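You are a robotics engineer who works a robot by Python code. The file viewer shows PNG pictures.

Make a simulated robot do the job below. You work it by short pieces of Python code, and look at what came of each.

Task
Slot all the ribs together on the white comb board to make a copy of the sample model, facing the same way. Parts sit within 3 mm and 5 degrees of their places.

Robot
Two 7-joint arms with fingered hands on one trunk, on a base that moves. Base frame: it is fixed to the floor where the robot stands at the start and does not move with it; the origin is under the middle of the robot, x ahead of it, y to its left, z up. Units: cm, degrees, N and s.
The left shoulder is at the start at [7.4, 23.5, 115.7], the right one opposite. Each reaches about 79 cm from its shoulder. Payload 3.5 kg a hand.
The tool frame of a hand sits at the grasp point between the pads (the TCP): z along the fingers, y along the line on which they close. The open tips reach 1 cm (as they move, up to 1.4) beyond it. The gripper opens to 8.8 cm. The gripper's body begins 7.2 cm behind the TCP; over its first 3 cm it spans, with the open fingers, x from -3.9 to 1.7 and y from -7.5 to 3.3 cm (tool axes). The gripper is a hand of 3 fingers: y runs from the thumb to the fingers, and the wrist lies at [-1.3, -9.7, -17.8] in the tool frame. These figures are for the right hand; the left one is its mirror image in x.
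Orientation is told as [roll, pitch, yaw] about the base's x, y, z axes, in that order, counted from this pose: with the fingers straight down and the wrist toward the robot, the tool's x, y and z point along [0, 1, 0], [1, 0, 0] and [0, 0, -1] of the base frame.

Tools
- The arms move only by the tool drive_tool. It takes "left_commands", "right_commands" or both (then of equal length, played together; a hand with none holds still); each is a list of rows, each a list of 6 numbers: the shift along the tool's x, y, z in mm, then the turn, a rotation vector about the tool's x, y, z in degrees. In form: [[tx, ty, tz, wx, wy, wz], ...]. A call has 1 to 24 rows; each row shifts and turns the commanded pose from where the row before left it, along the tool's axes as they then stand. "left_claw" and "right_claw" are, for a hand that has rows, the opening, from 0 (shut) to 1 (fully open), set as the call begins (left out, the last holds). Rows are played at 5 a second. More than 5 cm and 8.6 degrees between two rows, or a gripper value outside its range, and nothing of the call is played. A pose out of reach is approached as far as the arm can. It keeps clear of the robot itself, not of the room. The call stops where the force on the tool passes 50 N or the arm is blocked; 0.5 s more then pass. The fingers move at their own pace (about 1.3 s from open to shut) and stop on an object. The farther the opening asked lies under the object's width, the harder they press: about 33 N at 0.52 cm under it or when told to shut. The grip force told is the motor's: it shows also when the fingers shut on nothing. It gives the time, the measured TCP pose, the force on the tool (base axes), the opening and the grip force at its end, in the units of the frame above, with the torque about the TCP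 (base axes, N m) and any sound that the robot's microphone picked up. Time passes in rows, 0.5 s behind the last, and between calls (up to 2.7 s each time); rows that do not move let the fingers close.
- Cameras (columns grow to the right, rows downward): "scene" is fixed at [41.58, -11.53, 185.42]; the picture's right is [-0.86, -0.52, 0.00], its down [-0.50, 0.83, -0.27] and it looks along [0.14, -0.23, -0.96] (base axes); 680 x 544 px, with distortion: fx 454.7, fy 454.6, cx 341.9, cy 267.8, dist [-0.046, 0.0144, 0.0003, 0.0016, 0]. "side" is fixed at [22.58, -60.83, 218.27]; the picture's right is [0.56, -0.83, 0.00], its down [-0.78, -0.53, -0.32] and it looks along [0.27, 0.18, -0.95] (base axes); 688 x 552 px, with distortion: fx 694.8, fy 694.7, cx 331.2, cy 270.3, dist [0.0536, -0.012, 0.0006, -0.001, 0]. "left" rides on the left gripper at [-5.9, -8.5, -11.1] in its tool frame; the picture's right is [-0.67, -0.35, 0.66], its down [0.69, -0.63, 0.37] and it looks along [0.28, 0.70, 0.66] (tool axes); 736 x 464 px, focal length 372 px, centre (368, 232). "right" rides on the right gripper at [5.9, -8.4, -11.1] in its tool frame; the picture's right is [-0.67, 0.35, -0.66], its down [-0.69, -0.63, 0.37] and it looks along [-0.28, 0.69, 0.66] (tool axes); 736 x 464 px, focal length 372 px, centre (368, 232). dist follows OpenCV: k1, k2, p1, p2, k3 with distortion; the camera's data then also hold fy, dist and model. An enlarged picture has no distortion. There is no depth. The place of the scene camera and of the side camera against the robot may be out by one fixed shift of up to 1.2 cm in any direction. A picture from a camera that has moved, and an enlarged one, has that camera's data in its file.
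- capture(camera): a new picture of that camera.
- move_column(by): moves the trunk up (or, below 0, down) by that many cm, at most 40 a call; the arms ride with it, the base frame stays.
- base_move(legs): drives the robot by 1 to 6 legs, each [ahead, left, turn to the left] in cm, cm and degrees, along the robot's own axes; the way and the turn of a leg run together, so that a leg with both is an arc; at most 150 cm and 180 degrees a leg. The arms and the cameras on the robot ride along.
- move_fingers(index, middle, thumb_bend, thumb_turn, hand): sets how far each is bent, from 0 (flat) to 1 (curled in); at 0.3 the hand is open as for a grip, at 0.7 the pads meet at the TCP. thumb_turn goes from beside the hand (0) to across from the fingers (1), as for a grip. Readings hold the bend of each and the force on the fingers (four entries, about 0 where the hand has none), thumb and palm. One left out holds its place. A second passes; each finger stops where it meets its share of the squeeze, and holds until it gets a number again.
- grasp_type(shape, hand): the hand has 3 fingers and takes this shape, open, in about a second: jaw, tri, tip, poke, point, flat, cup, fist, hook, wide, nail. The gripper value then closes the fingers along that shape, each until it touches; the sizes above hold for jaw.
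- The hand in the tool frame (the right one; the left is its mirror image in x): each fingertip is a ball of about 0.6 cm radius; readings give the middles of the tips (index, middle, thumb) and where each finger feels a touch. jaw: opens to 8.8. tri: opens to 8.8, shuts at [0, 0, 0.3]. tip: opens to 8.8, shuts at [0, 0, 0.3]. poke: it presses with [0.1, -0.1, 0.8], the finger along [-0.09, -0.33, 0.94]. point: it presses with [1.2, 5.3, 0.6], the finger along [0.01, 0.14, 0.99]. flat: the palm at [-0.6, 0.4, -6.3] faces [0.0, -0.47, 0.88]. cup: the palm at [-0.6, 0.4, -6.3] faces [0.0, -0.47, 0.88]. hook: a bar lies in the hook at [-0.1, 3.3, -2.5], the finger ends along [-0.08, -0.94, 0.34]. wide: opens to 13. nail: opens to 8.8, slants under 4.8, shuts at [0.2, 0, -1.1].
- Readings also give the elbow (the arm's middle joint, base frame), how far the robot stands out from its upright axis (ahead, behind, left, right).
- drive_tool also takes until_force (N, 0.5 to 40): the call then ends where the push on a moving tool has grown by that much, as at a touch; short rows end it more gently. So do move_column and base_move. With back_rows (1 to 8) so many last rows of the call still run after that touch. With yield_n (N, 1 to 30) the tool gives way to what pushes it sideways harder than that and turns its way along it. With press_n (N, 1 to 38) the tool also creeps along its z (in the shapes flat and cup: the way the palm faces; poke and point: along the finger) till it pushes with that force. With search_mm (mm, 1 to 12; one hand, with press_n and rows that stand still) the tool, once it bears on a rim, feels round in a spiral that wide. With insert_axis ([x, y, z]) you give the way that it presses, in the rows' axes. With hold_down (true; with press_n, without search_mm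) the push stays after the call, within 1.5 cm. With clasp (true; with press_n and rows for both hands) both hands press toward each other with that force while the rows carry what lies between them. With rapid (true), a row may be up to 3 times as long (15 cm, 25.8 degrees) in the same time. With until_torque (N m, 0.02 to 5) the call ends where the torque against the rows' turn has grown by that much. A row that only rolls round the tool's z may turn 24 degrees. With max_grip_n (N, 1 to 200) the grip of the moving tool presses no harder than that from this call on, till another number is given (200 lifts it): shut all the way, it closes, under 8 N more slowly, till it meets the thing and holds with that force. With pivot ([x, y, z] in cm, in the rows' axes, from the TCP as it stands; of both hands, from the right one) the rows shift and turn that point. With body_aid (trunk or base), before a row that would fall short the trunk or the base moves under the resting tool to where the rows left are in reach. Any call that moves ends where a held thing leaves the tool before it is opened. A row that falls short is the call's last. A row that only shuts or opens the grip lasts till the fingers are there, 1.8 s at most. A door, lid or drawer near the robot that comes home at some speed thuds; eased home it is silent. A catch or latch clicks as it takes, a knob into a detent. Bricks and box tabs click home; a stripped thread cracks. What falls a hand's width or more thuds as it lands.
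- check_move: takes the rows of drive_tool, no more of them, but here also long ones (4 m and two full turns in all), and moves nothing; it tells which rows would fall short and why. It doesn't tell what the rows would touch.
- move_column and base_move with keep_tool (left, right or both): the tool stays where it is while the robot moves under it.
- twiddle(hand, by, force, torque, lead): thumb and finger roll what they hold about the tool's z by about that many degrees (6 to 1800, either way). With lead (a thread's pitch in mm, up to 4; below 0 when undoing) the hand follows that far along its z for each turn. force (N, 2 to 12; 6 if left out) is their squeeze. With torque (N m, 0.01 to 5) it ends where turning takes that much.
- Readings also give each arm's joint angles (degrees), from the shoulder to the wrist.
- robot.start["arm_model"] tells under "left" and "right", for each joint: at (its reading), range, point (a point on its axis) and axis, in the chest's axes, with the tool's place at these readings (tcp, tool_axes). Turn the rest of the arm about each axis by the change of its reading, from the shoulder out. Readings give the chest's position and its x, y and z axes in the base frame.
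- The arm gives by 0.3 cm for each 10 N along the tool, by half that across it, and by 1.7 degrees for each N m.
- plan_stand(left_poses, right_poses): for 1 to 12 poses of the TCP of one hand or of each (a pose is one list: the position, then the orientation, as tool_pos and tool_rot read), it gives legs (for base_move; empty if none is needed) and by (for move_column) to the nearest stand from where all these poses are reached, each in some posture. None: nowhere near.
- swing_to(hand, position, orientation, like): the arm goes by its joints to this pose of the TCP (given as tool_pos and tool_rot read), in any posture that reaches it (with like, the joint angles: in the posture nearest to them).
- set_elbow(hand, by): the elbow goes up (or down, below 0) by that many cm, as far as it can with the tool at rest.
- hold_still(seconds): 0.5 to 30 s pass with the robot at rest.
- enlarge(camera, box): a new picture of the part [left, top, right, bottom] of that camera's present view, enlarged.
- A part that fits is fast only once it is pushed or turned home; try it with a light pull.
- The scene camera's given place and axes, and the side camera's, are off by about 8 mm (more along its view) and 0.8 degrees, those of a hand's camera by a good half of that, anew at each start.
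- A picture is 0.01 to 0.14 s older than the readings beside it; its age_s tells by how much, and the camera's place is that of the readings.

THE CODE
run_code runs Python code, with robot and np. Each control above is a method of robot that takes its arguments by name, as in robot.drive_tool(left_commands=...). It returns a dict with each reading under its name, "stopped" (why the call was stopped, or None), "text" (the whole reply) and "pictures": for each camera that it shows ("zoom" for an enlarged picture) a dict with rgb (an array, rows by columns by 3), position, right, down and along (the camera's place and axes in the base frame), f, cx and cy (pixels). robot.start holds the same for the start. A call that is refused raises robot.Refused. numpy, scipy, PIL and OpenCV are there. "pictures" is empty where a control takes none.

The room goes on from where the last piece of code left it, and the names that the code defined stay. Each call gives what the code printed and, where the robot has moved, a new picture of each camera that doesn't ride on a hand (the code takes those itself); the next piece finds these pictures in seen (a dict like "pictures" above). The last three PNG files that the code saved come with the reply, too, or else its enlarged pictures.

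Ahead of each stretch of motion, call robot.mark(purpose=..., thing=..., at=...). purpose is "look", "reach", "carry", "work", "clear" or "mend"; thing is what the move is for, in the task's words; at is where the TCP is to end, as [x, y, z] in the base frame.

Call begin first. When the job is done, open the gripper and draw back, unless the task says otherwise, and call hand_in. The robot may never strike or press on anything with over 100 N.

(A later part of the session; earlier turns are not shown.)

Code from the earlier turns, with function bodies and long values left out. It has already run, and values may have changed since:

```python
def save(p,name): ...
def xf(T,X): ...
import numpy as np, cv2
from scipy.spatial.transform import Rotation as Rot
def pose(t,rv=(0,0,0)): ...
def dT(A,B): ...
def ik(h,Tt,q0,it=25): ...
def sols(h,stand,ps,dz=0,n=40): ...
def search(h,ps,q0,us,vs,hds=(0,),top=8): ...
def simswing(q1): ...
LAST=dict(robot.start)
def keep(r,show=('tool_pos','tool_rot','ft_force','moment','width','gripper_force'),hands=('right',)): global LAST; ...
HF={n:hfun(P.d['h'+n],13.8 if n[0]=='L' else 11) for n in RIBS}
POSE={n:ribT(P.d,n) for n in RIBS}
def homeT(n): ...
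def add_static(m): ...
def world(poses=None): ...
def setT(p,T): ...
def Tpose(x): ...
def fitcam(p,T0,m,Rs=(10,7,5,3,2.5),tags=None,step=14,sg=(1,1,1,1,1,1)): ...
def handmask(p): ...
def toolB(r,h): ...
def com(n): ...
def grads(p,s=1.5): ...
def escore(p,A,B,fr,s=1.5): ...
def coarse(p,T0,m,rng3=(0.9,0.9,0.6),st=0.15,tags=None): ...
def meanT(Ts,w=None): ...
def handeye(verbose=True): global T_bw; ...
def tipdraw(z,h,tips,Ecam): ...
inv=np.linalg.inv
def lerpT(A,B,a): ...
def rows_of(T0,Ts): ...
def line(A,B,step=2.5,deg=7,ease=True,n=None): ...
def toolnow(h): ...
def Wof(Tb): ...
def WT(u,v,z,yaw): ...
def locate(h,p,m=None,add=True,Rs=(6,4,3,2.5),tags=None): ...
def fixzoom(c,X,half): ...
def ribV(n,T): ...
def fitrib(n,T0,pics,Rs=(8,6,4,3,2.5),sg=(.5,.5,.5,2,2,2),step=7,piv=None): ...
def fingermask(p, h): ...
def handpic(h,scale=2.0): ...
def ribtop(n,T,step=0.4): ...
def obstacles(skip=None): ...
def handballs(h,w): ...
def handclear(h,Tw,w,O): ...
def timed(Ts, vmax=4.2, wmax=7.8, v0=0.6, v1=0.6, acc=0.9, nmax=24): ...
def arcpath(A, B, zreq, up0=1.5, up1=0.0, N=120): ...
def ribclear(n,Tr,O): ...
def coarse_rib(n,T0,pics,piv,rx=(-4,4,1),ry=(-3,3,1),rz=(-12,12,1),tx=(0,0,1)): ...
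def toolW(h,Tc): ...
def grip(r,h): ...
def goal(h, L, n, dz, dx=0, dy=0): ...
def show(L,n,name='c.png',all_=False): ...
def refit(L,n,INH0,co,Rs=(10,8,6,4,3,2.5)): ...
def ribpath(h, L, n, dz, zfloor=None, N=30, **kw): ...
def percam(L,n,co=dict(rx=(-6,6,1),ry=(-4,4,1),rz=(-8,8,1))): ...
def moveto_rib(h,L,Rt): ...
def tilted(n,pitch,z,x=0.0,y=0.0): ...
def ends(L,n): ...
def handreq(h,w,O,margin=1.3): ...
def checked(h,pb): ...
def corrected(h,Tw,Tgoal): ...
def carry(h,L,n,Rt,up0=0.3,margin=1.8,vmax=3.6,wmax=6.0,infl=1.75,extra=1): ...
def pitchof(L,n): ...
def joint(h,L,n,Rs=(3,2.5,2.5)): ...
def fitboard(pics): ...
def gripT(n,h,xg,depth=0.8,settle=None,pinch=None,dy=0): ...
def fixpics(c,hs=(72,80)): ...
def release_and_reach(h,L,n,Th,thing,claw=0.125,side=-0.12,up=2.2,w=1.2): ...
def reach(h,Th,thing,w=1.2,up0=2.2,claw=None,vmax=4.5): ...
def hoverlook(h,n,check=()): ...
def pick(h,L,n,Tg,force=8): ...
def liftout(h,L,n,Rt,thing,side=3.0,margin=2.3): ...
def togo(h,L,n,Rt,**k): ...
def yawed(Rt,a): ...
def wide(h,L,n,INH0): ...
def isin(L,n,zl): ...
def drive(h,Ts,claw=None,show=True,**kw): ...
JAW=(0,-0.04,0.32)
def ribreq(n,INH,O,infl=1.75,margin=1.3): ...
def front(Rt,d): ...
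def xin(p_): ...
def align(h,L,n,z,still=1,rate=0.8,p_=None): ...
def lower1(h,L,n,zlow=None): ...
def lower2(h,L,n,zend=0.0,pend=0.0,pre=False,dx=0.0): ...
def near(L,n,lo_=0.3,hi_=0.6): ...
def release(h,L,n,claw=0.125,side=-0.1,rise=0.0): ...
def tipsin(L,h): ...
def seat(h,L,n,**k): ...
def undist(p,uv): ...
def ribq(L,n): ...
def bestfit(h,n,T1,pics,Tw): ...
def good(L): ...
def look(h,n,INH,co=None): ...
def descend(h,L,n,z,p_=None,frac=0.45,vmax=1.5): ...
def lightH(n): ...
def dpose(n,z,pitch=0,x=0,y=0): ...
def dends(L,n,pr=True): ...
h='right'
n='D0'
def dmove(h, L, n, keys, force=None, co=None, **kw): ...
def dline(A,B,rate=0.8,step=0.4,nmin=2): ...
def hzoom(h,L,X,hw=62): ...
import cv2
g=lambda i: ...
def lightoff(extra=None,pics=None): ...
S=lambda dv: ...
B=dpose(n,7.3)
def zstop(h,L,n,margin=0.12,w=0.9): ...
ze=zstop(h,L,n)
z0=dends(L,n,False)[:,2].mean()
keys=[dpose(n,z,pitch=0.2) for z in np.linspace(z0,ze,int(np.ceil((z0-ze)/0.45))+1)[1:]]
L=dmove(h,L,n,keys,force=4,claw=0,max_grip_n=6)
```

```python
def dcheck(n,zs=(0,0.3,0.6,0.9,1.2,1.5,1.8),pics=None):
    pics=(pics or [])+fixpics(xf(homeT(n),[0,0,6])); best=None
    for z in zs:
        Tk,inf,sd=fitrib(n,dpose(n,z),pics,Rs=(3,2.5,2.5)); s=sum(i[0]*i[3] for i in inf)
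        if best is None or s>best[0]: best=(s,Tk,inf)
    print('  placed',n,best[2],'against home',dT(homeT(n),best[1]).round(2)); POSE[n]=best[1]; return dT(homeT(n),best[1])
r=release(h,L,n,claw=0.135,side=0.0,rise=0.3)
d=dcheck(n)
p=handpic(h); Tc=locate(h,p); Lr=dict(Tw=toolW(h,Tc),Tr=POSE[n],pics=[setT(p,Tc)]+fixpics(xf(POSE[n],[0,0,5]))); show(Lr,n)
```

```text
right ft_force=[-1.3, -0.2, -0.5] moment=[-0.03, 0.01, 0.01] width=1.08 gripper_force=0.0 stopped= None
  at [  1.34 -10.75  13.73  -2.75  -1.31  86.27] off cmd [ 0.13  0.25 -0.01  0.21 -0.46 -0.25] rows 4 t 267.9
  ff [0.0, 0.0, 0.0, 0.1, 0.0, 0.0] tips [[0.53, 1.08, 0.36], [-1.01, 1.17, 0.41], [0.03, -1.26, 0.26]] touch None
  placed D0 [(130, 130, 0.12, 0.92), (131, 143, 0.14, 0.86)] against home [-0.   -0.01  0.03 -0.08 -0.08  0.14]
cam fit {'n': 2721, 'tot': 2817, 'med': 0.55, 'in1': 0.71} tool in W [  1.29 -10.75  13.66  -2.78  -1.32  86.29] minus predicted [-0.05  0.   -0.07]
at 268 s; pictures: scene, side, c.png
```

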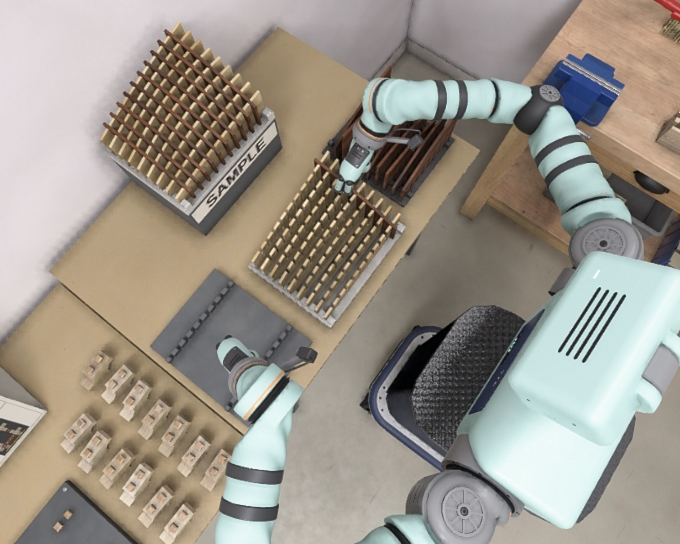

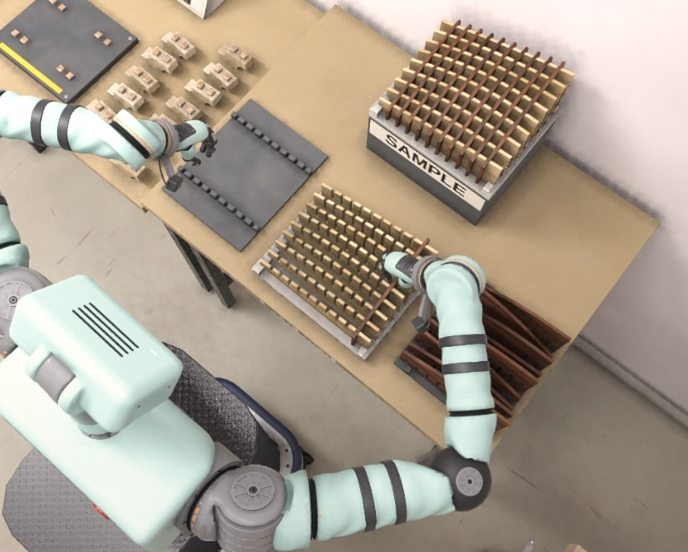

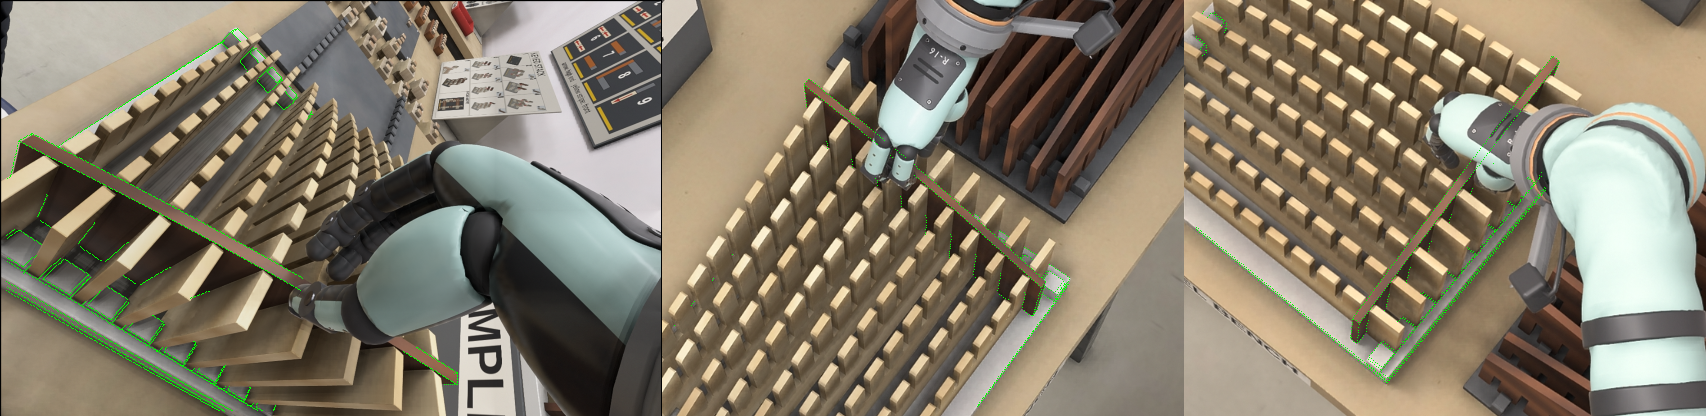

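```python
DXG={'right':0.1,'left':-0.1}
def dgrip(n,h,depth=0.8,dy=0): return gripT(n,h,float(com(n)[0])+DXG[h],depth,None,JAW,dy=dy)
n='D1'; Tg=dgrip(n,h)
r=reach(h,pose([0,0,2.6])@Tg,'second dark rib',claw=0.135)
if r is not None:
    L=hoverlook(h,n,check=('D0',)); show(L,n); _=lightoff()
    print(handclear(h,dgrip(n,h),1.15,obstacles(n)))
```

```text
16 hand clear [1.0, 2.3, 2.6, 2.3, 2.1, 2.6, 2.9, 2.2, 1.8, 1.6, 1.5, 1.6, 1.5, 1.5, 1.3, 1.2]
right ft_force=[0.9, 0.5, -1.3] moment=[-0.03, 0.05, -0.01] width=1.08 gripper_force=0.1 stopped= None
  at [ 12.43 -31.34  13.42  -0.01  -2.38  -2.92] off cmd [ 0.27 -0.01 -0.01 -0.08 -0.   -0.08] rows 16 t 271.4
cam fit {'n': 675, 'tot': 685, 'med': 0.21, 'in1': 0.97} tool in W [ 12.37 -31.48  13.43  -0.07  -2.41  -2.91] minus predicted [-0.06 -0.13  0.01]
  target D1 [(191, 193, 0.14, 0.98), (117, 126, 0.13, 0.89), (103, 112, 0.2, 0.86)] against model [-0.02 -0.01 -0.02 -0.03  0.15 -0.05]
  placed D0 [(142, 142, 0.09, 0.97), (142, 143, 0.11, 0.89)] against home [-0.   -0.02  0.03 -0.12 -0.06  0.16]
  joint [(846, 0.2, 0.98), (167, 0.13, 0.89), (148, 0.15, 0.85)] [-0.01 -0.02 -0.04 -0.03  0.1  -0.03] tool [ 12.38 -31.49  13.41  -0.    -2.39  -2.88] cmd [ 12.43 -31.61  13.41   0.    -2.3   -3.  ]
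light ribs k=0..8 top du [ 0.    0.02  0.01 -0.01  0.01 -0.   -0.02 -0.01 -0.  ] 
   dv [-0.01 -0.01  0.01  0.01  0.01  0.01  0.01  0.01 -0.  ] 
   dz [-0.04 -0.05  0.01  0.    0.03  0.05  0.05  0.05  0.04]
-0.02349337731082235
at 271 s; pictures: scene, side, c.png
```

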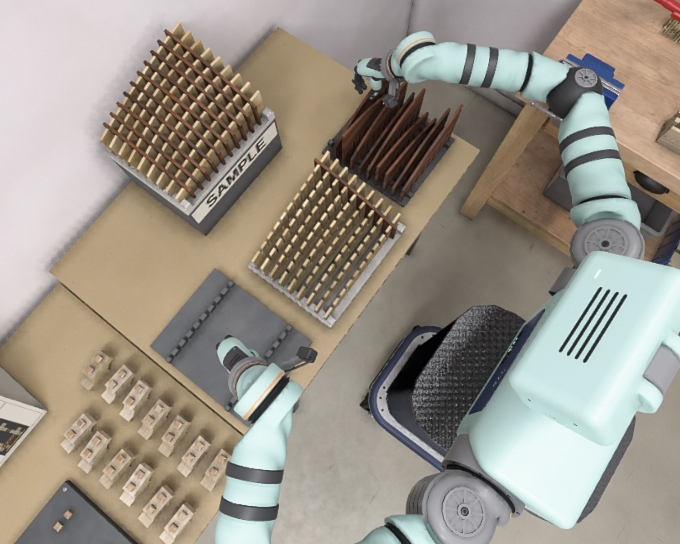

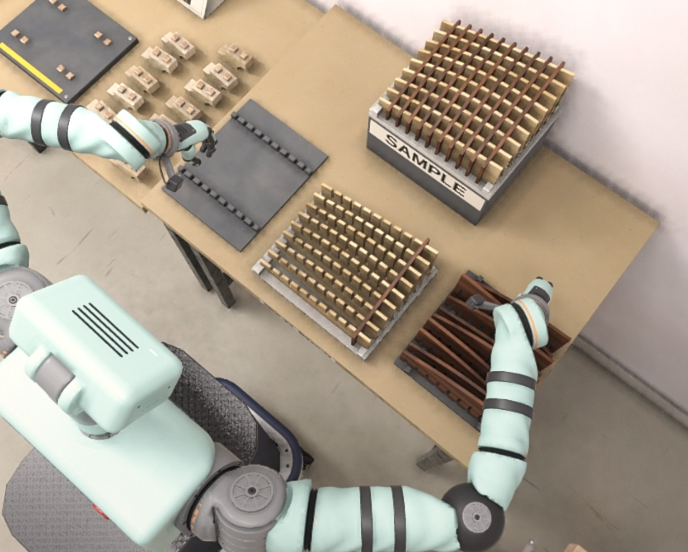

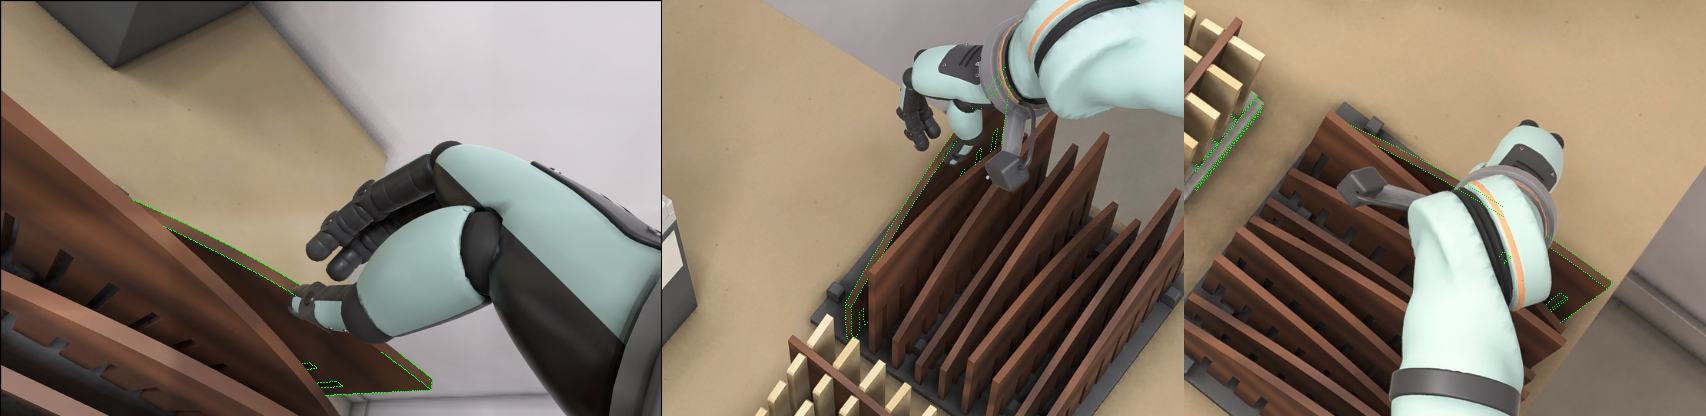

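```python
def dfetch(h,L,n,thing,Tg=None,force=6):
    Tg=dgrip(n,h) if Tg is None else Tg; Rt=dpose(n,lightH(n).max()+1.1)
    L1=pick(h,L,n,Tg,force=force)
    if L1 is None: return L,False
    L2=liftout(h,L1,n,Rt,thing,side=1.5,margin=2.0)
    if L2 is None: return L1,False
    tipsin(L2,h); d=dT(L1['INH'],L2['INH'])
    if not good(L2) or np.abs(d[3:]).max()>7: print('check grip',d.round(2)); return L2,False
    L3=togo(h,L2,n,Rt,infl=2.2,margin=1.3,vmax=3.4,wmax=6.5)
    if L3 is None: return L2,False
    dends(L3,n); tipsin(L3,h); return L3,True
L,ok=dfetch(h,L,n,'second dark rib'); print(ok)
if L.get('pics'): show(L,n)
```

```text
right ft_force=[0.2, -0.2, -0.1] moment=[0.03, 0.03, 0.0] width=1.08 gripper_force=0.1 stopped= None
  at [ 12.4  -31.62  10.72  -0.16  -2.51  -2.84] off cmd [ 0.1  -0.11  0.05 -0.3  -0.15 -0.28] rows 4 t 272.9
right ft_force=[-0.4, 0.4, -1.2] moment=[0.02, 0.0, -0.04] width=0.03 gripper_force=5.8 stopped= None
  at [ 12.4  -31.63  10.72  -0.16  -2.52  -2.82] off cmd [ 0.09 -0.1   0.05 -0.31 -0.16 -0.29] rows 2 t 274.0
  ff [3.6, 2.5, 0.1, 0.0, 6.1, 0.1] tips [[0.42, 0.56, 0.42], [-0.92, 0.87, 0.45], [-0.01, -0.82, 0.3]] touch [[0.51, 0.25, 0.28], [-0.91, 0.27, 0.41], [-0.06, -0.28, 0.33]]
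11 rib clear [0.0, 0.0, 1.3, 1.8, 1.7, 1.7, 1.6, 2.0, 3.1, 3.9, 4.2]
right ft_force=[-0.2, 0.6, -1.2] moment=[-0.02, -0.01, -0.07] width=0.03 gripper_force=5.5 stopped= None
  at [ 11.9  -30.06  27.62   0.01  -2.26   1.91] off cmd [ 0.19 -0.    0.03 -0.06  0.02 -0.3 ] rows 11 t 276.7
  ff [3.8, 2.8, 0.0, 0.0, 6.6, 0.2] tips [[0.59, 0.64, 0.38], [-0.97, 0.67, 0.39], [-0.01, -0.82, 0.3]] touch [[0.67, 0.29, 0.42], [-0.88, 0.23, 0.32], [-0.02, -0.23, 0.33]]
  look q [0.98, 0.95, 0.76] tool [ 11.83 -30.1   27.69  -0.12  -2.32   1.78] moved in hand [-0.   -0.    0.01 -0.21 -0.11 -2.17] 
  rib against home [-11.8   25.42  16.46  -0.12   0.27 -87.41]
  tips in rib [[-0.52, -0.69, 10.07], [-2.08, -0.7, 10.06], [-1.1, 0.78, 10.1]]
20 rib clear [4.7, 5.2, 5.0, 4.6, 4.8, 5.1, 5.3, 5.4, 5.3, 5.0, 4.4, 3.5, 3.2, 3.3, 2.8, 3.0, 2.4, 1.7, 1.1, 0.9] hand clear 11.1
right ft_force=[-0.2, -0.2, -0.7] moment=[0.0, -0.01, 0.0] width=0.03 gripper_force=5.9 stopped= None
  at [ 1.25 -3.3  24.31  0.27 -1.67 89.11] off cmd [ 0.01  0.2  -0.14  0.28  0.17 -0.1 ] rows 22 t 281.7
  ff [4.4, 2.2, 0.0, 0.0, 6.6, 0.0] tips [[0.51, 0.68, 0.18], [-0.98, 0.59, 0.36], [-0.01, -0.82, 0.3]] touch [[0.53, 0.22, 0.36], [-1.05, 0.26, 0.4], [-0.04, -0.39, 0.42]]
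  look q [0.96, 0.94, 0.75] tool [ 1.14 -3.35 24.26  0.22 -1.8  89.09] moved in hand [-0.03  0.03 -0.01 -1.12 -0.9  -1.33] 
  rib against home [ 0.13 -0.38 13.05 -0.85 -1.14 -1.42]
  ends against home (along, across, up): [[0.13, -0.11, 12.83], [0.12, -0.65, 13.27]]
  far (du,dv,dz) [-0.13  0.14 12.86] near [-0.12  0.61 13.24] roll,pitch,yaw [-0.85 -1.14 -1.42]
  tips in rib [[-0.55, -0.74, 10.26], [-2.05, -0.66, 10.1], [-1.09, 0.76, 10.12]]
True
at 282 s; pictures: scene, side, c.png
```

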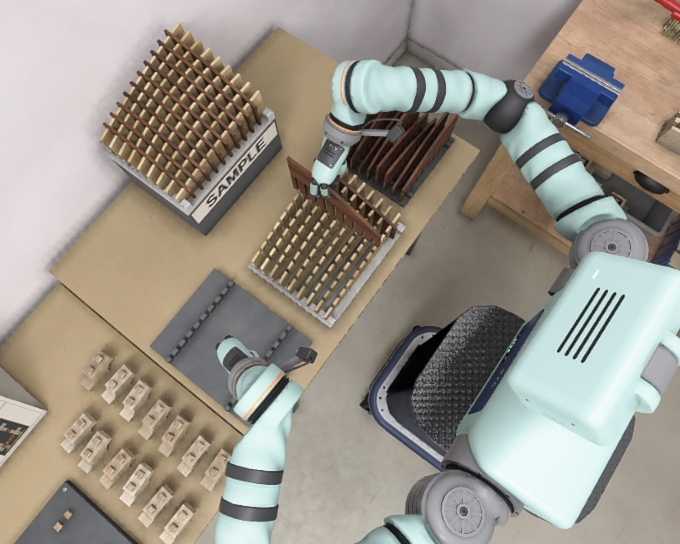

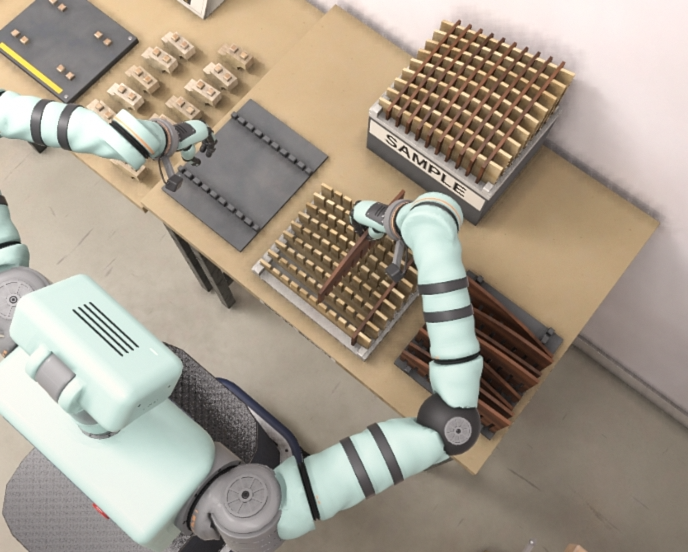

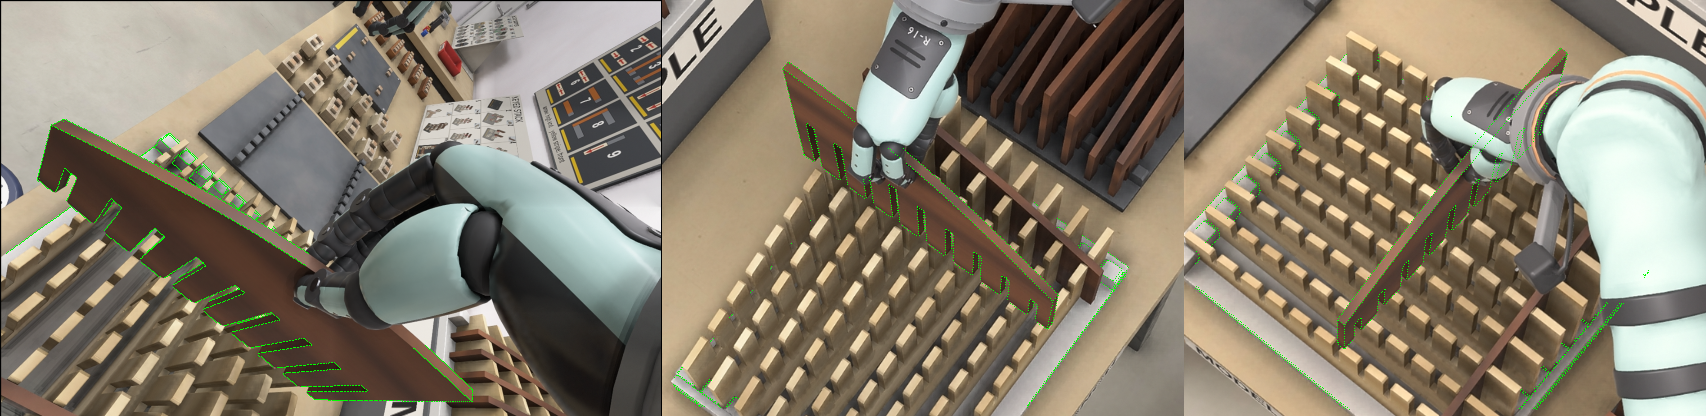

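```python
DXG={'right':0.03,'left':-0.03}
def dok(L,n,du=0.12,dvf=0.1,dvn=0.16,pt=1.0):
    e=dends(L,n,False); d=dT(homeT(n),L['Tr'])
    return bool(abs(e[0,0])<du and abs(e[0,1])<dvf and abs(e[1,1])<dvn and abs(d[4])<pt and good(L))
def dalign(h,L,n,dz=0.45):
    B=dpose(n,lightH(n).max()+dz); return dmove(h,L,n,dline(L['Tr'],B)+[B])
def dhalf(h,L,n):
    H8=lightH(n).max(); z1=H8/2+0.45
    keys=[lerpT(L['Tr'],dpose(n,H8+0.12),0.6),dpose(n,H8+0.12)]+[dpose(n,z) for z in np.linspace(H8-0.2,z1,int(np.ceil((H8-0.2-z1)/0.47))+1)]
    return dmove(h,L,n,keys,force=3)
L=dalign(h,L,n)
if dok(L,n,du=0.2,dvf=0.15,dvn=0.25): L=dhalf(h,L,n)
tipsin(L,h); show(L,n)
```

```text
right ft_force=[0.1, 0.4, -1.4] moment=[0.01, -0.01, -0.03] width=0.03 gripper_force=6.0 stopped= None
  at [ 1.08 -3.65 23.53 -1.24 -1.   90.61] off cmd [ 0.09  0.04 -0.07  0.11 -0.19 -0.14] rows 4 t 282.7
  ff [4.4, 2.2, 0.0, 0.0, 6.6, 0.0] tips [[0.51, 0.68, 0.18], [-0.98, 0.59, 0.36], [-0.01, -0.82, 0.3]] touch [[0.49, 0.15, 0.22], [-1.0, 0.25, 0.43], [-0.02, -0.39, 0.24]]
  look q [0.96, 0.95, 0.77] tool [ 1.08 -3.59 23.55 -1.27 -1.08 90.56] moved in hand [ 0.01 -0.   -0.01 -0.1  -0.01 -0.04] 
  rib against home [-0.06  0.01 12.3  -0.23  0.33 -0.03]
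  far (du,dv,dz) [ 0.06 -0.01 12.35] near [ 0.06 -0.   12.24] roll,pitch,yaw [-0.23  0.33 -0.03]
right ft_force=[-0.2, -0.4, -0.9] moment=[0.01, -0.01, -0.05] width=0.03 gripper_force=6.1 stopped= None
  at [ 1.1  -3.72 17.51 -0.66 -0.76 90.62] off cmd [ 0.07 -0.08  0.05  0.12  0.05 -0.14] rows 15 t 286.0
  ff [3.8, 2.6, 0.0, 0.0, 6.5, 0.0] tips [[0.51, 0.68, 0.18], [-1.03, 0.67, 0.42], [-0.05, -0.83, 0.26]] touch [[0.5, 0.33, 0.34], [-1.06, 0.36, 0.42], [-0.08, -0.39, 0.32]]
  look q [0.91, 0.91, 0.77] tool [ 1.03 -3.6  17.52 -0.8  -0.76 90.6 ] moved in hand [-0.01 -0.02  0.02  0.18  0.3   0.5 ] 
  rib against home [0.01 0.09 6.29 0.27 0.17 0.52]
  far (du,dv,dz) [-0.01 -0.    6.32] near [-0.01 -0.18  6.27] roll,pitch,yaw [0.27 0.17 0.52]
  tips in rib [[-0.56, -0.72, 10.25], [-2.11, -0.71, 10.03], [-1.13, 0.79, 10.15]]
at 286 s; pictures: scene, side, c.png
```

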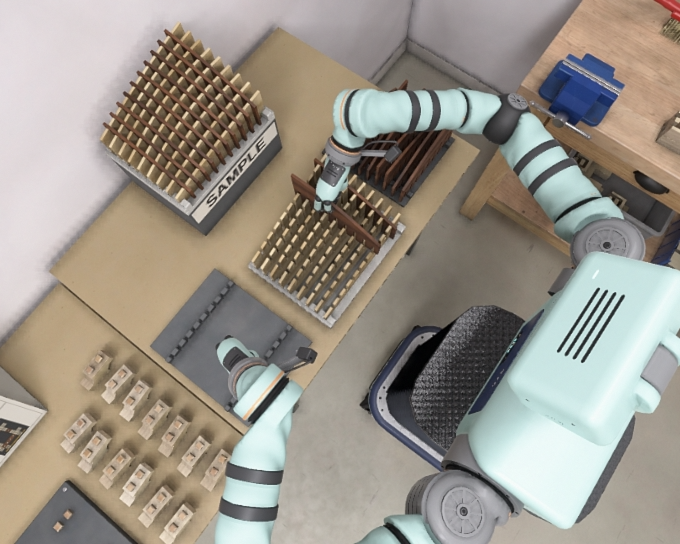

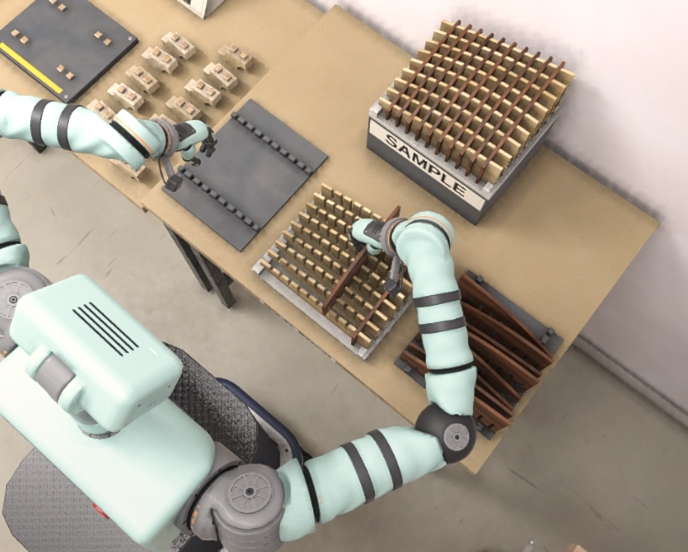

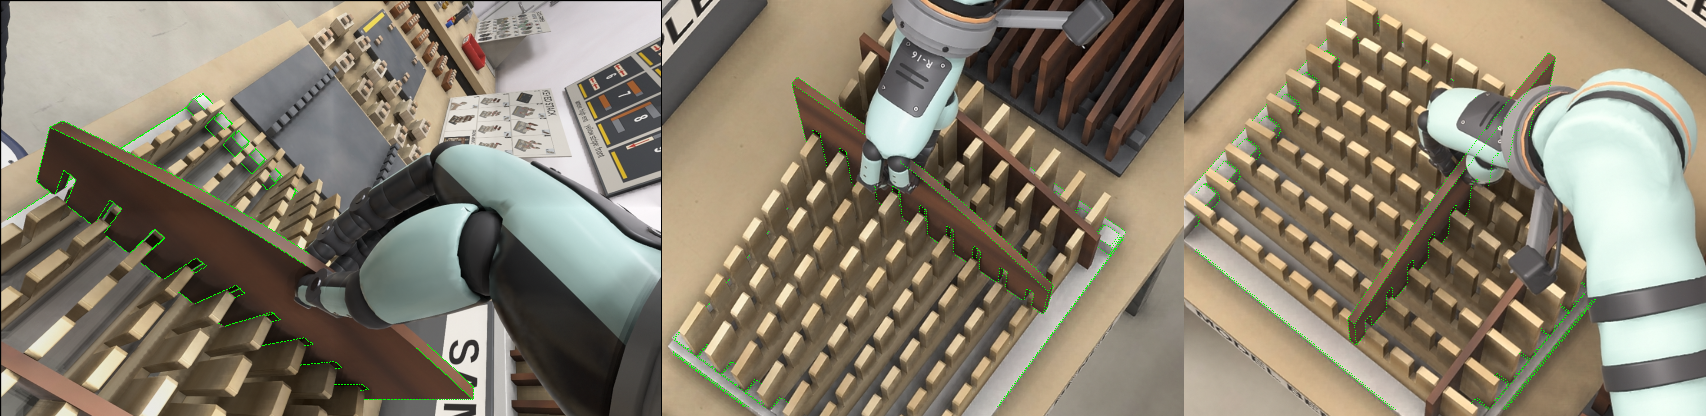

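```python
def ddown(h,L,n):
    ze=zstop(h,L,n); z0=dends(L,n,False)[:,2].mean(); print('stop at',round(ze,2))
    zs=[z0-0.04,z0-0.15,z0-0.35,z0-0.6]; zs+=list(np.linspace(zs[-1],ze,int(np.ceil((zs[-1]-ze)/0.42))+1)[1:])
    keys=[dpose(n,z) for z in zs]; keys[0]=lerpT(L['Tr'],keys[0],0.7)
    return dmove(h,L,n,keys,force=4),ze
L,ze=ddown(h,L,n); tipsin(L,h); show(L,n)
```

```text
stop at 1.65
right ft_force=[0.1, -0.2, -0.7] moment=[0.01, -0.04, 0.01] width=0.03 gripper_force=5.6 stopped= None
  at [ 1.2  -3.37 12.97 -0.58 -0.86 90.15] off cmd [ 0.02  0.25 -0.06  0.29 -0.03 -0.19] rows 14 t 289.3
  ff [3.8, 2.5, 0.0, 0.1, 6.5, 0.0] tips [[0.51, 0.68, 0.18], [-1.03, 0.67, 0.42], [-0.05, -0.83, 0.26]] touch [[0.46, 0.23, 0.15], [-1.1, 0.23, 0.36], [-0.1, -0.39, 0.28]]
  look q [0.9, 0.97, 0.87] tool [ 1.15 -3.52 12.93 -0.75 -0.85 90.13] moved in hand [-0.01  0.02  0.01 -0.   -0.65  0.03] 
  rib against home [ 0.    0.01  1.73  0.18 -0.53  0.08]
  far (du,dv,dz) [-0.01  0.01  1.64] near [-0.   -0.02  1.82] roll,pitch,yaw [ 0.18 -0.53  0.08]
  tips in rib [[-0.55, -0.74, 10.23], [-2.1, -0.74, 10.02], [-1.12, 0.77, 10.14]]
at 289 s; pictures: scene, side, c.png
```

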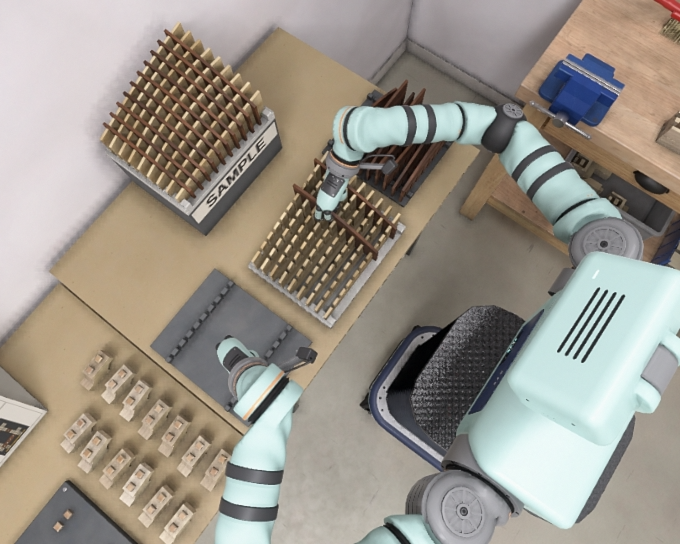

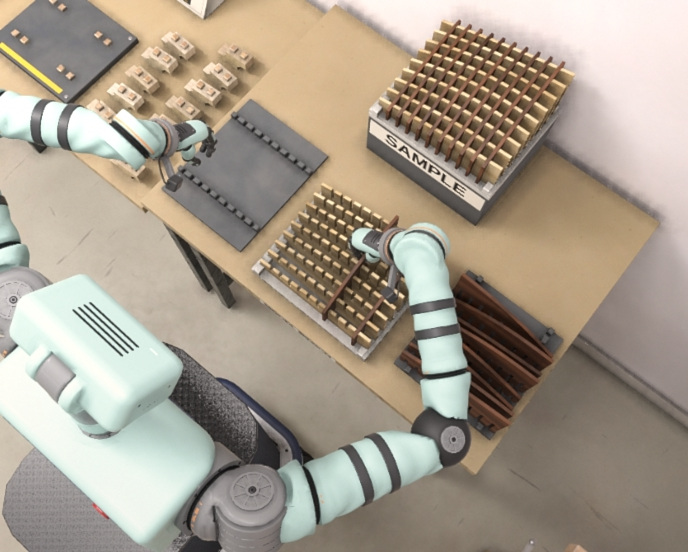

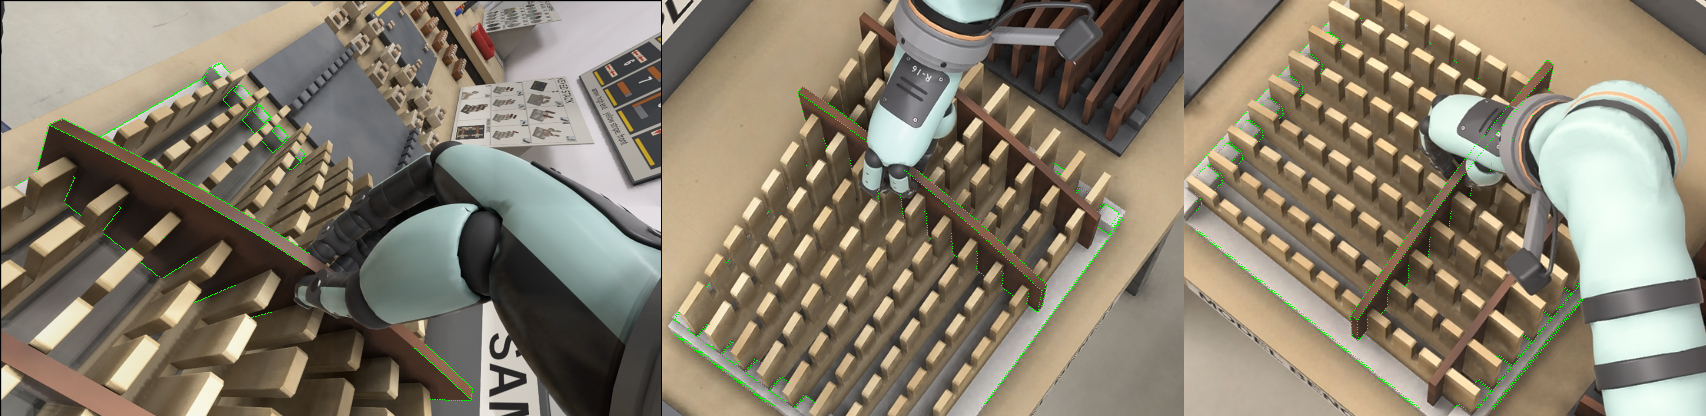

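```python
r=release(h,L,n,claw=0.13,side=0.0,rise=0.3)
d=dcheck(n)
O=obstacles('D3')
for dep in (0.8,0.65,0.55):
    for dy in (0,-0.15,0.15):
        T=dgrip('D3',h,dep,dy); print(dep,dy,T[:3,3].round(2),round(handclear(h,T,1.0,O),2),round(handclear(h,T,0.2,O),2))
print([round(float(HF['D3'](x)),2) for x in (-2.2,-1.2,-0.6)],[round(float(HF['D2'](x)),2) for x in (-2.2,-1.2,-0.6)])
save(np.zeros((8,8,3),np.uint8),'c.png')
```

```text
right ft_force=[-0.2, -0.1, -0.6] moment=[0.02, 0.0, 0.02] width=1.19 gripper_force=0.1 stopped= None
  at [ 1.15 -3.53 13.36 -0.68 -0.7  90.09] off cmd [ 0.07  0.09 -0.15  0.45 -0.14 -0.13] rows 4 t 291.2
  ff [0.0, 0.0, 0.0, 0.0, 0.0, 0.0] tips [[0.52, 1.2, 0.34], [-0.99, 1.14, 0.38], [0.03, -1.18, 0.22]] touch None
  placed D1 [(123, 125, 0.08, 0.93), (121, 134, 0.16, 0.79)] against home [ 0.03  0.01  0.01 -0.02 -0.13  0.04]
0.8 0 [  7.64 -31.68   9.93] -0.38 -0.15
0.8 -0.15 [  7.49 -31.67   9.92] -0.27 -0.01
0.8 0.15 [  7.79 -31.69   9.93] -0.46 -0.27
0.65 0 [  7.64 -31.68  10.08] -0.31 -0.07
0.65 -0.15 [  7.49 -31.67  10.07] -0.17 0.05
0.65 0.15 [  7.79 -31.69  10.08] -0.46 -0.18
0.55 0 [  7.64 -31.68  10.18] -0.31 -0.0
0.55 -0.15 [  7.49 -31.67  10.17] -0.16 0.11
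0.55 0.15 [  7.79 -31.69  10.18] -0.45 -0.12
[10.23, 10.04, 9.9] [10.08, 10.44, 10.64]
at 291 s; pictures: scene, side, c.png
```

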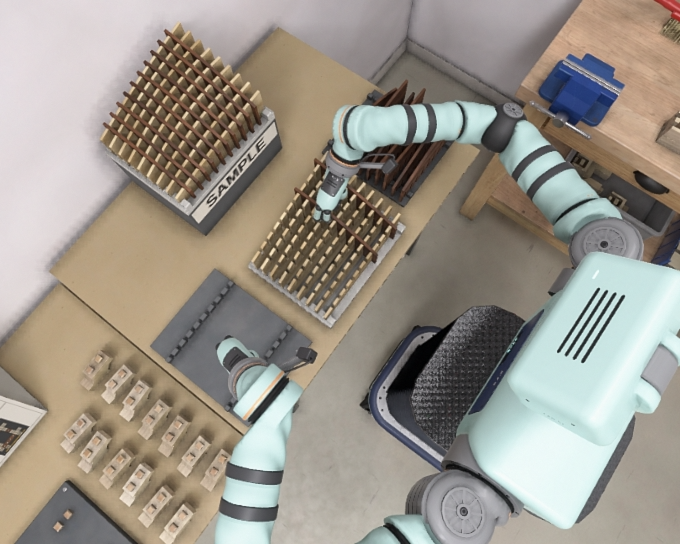

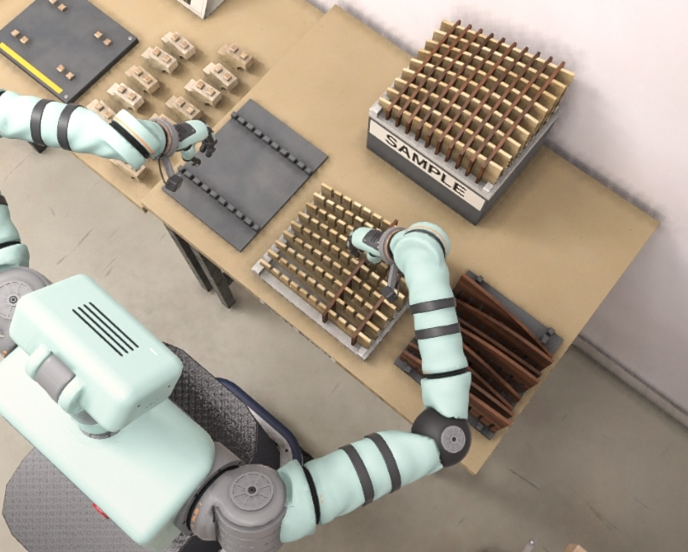

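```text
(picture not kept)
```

```python
n='D3'; Tg=dgrip(n,h,0.68,-0.2)
r=reach(h,pose([0,0,2.6])@Tg,'third dark rib')
if r is not None:
    L=hoverlook(h,n,check=('D1','D2')) ; show(L,n)
    print(handclear(h,dgrip(n,h,0.68,-0.2),1.15,obstacles(n)), POSE['D2'][:3,3].round(2),LAST['right_fingertips'])
```

```text
17 hand clear [1.1, 2.6, 5.1, 5.7, 5.2, 4.7, 4.2, 3.8, 4.2, 4.6, 3.9, 3.2, 2.7, 2.2, 1.8, 1.3, 1.1]
right ft_force=[0.7, -0.8, 0.1] moment=[0.0, -0.02, -0.01] width=1.19 gripper_force=0.0 stopped= None
  at [  7.5  -31.52  12.84  -0.03  -2.18  -2.64] off cmd [ 0.15  0.07 -0.2   0.12 -0.01 -0.36] rows 17 t 295.7
cam fit {'n': 1058, 'tot': 1072, 'med': 0.2, 'in1': 0.95} tool in W [  7.39 -31.51  12.79  -0.08  -2.18  -2.65] minus predicted [-0.12  0.01 -0.05]
  target D3 [(457, 473, 0.19, 0.96), (184, 201, 0.18, 0.89), (152, 171, 0.16, 0.95)] against model [ 0.    0.    0.    0.03 -0.06  0.02]
  placed D1 [(140, 140, 0.1, 0.94), (134, 134, 0.11, 0.93)] against home [ 0.03 -0.    0.   -0.06 -0.08  0.06]
  placed D2 [(141, 151, 0.11, 0.9), (171, 179, 0.13, 0.88)] against home [ 10.   -24.49  -0.37  -0.05  -0.03  89.95]
  joint [(1329, 0.29, 0.94), (264, 0.16, 0.91), (220, 0.14, 0.94)] [ 0.01  0.    0.04 -0.02 -0.04  0.01] tool [  7.38 -31.5   12.83  -0.06  -2.18  -2.65] cmd [  7.44 -31.67  12.64   0.    -2.3   -3.  ]
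-0.22095649840056686 [ 10.   -30.49   0.43] [[0.52, 1.2, 0.34], [-0.99, 1.14, 0.38], [0.03, -1.18, 0.22]]
at 296 s; pictures: scene, side, c.png
```

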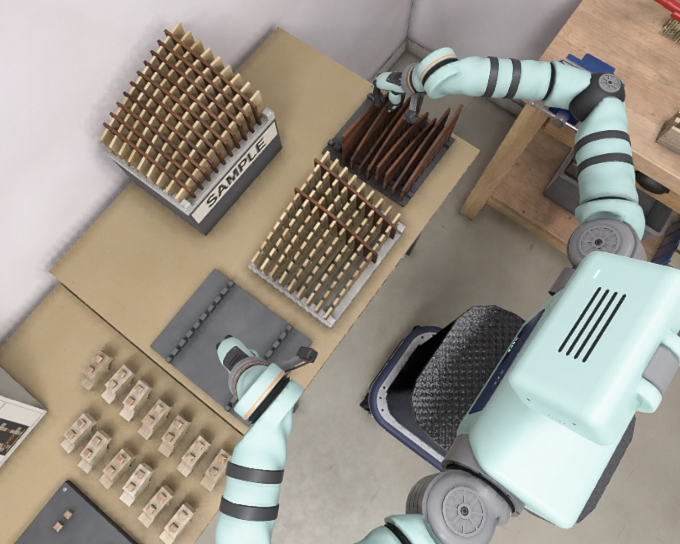

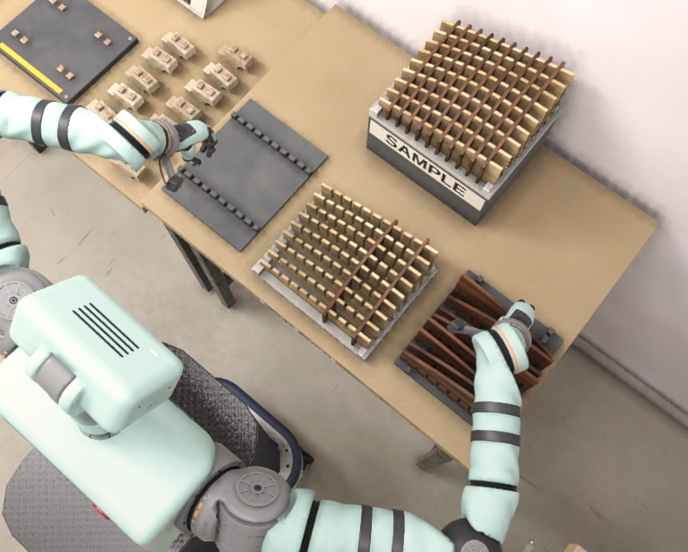

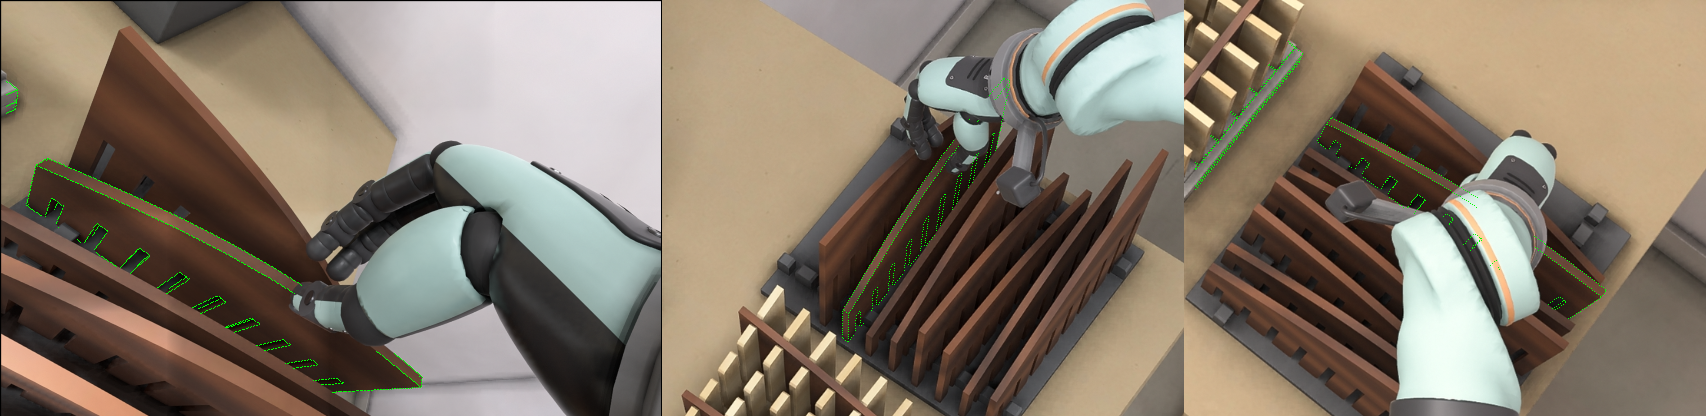

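```python
L,ok=dfetch(h,L,n,'third dark rib',Tg=dgrip(n,h,0.7,-0.17)); print(ok)
if L.get('pics'): show(L,n)
```

```text
right ft_force=[0.3, -0.2, 0.6] moment=[0.0, -0.02, 0.0] width=1.2 gripper_force=0.0 stopped= stopped in row 4 (right hand): the force on the tool changed by as much as was asked; the commanded pose now lies on the row's line, as far along as the tool got
  at [  7.52 -31.71  10.43   0.01  -2.22  -3.18] off cmd [ 0.12 -0.   -0.01  0.2  -0.04 -0.17] rows 4 t 297.5
False
at 298 s; pictures: scene, side, c.png
```

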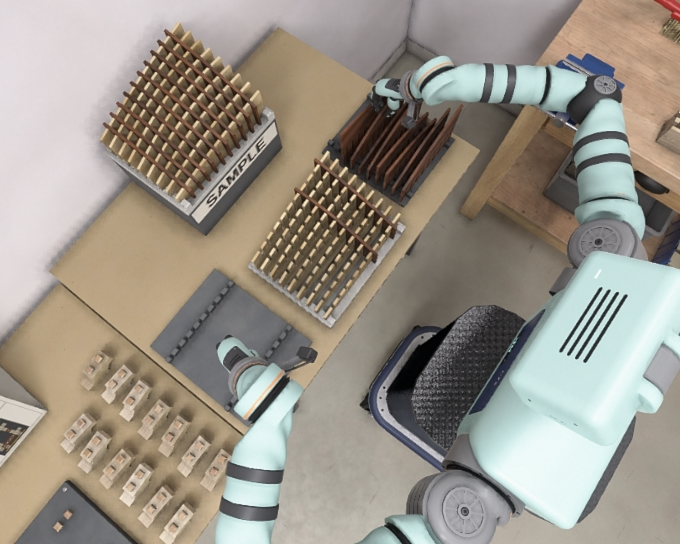

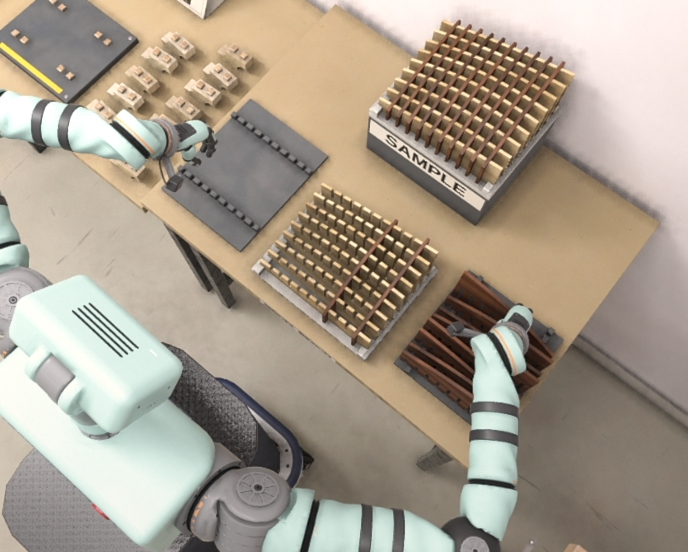

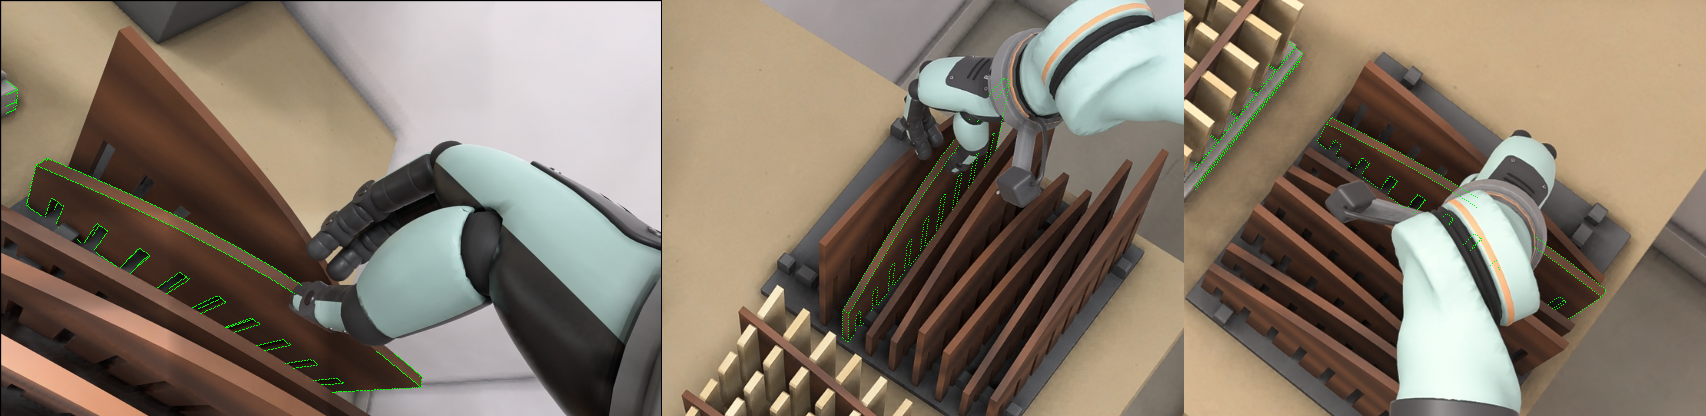

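```python
grip(LAST,h)
L=hoverlook(h,n,check=('D2',)); 
print(xf(inv(POSE[n])@L['Tw'],np.array(LAST['right_fingertips'])).round(2),[round(float(HF[n](x)),2) for x in (-0.65,-2.15,-1.15)])
print('D2',np.r_[POSE['D2'][:3,3],Rot.from_matrix(POSE['D2'][:3,:3]).as_euler('xyz',degrees=True)].round(2))
a=fixzoom('scene',np.array([8.5,-31.5,11.]),16)['rgb']
ims=[hzoom(h,L,[8.5,-31.5,10.8],hw=80),a]
save(np.hstack([cv2.resize(g(i),(int(i.shape[1]*464/i.shape[0]),464)) for i in ims]),'c.png')
```

```text
ff [0.1, 0.0, 0.1, 0.0, 0.0, 0.0] tips [[0.52, 1.2, 0.34], [-0.99, 1.14, 0.38], [0.03, -1.18, 0.22]] touch [[0.46, 0.23, 0.15], [-1.1, 0.23, 0.36], [-0.1, -0.39, 0.28]]
cam fit {'n': 973, 'tot': 1094, 'med': 0.27, 'in1': 0.87} tool in W [  7.54 -31.72  10.41   0.19  -2.08  -3.07] minus predicted [ 0.02 -0.01 -0.03]
  target D3 [(478, 491, 0.17, 0.98), (179, 200, 0.39, 0.85), (150, 181, 0.92, 0.53)] against model [ 0.01 -0.   -0.05  0.29 -0.31  0.12]
  placed D2 [(120, 136, 0.46, 0.74), (136, 161, 0.36, 0.8)] against home [  9.92 -24.5   -1.44   1.5    1.95  89.55]
  joint [(1149, 0.19, 0.93), (265, 0.23, 0.83), (220, 1.02, 0.5)] [-0.   -0.01 -0.01  0.06 -0.07  0.09] tool [  7.53 -31.69  10.42  -0.02  -2.13  -3.12] cmd [  7.52 -31.83  10.42   0.06  -2.42  -3.35]
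[[-0.73 -1.15  9.71]
 [-2.23 -1.    9.68]
 [-1.08  1.26  9.74]] [9.91, 10.23, 10.03]
D2 [  9.92 -30.5   -0.64   2.2    0.29  89.57]
at 298 s; pictures: c.png
```

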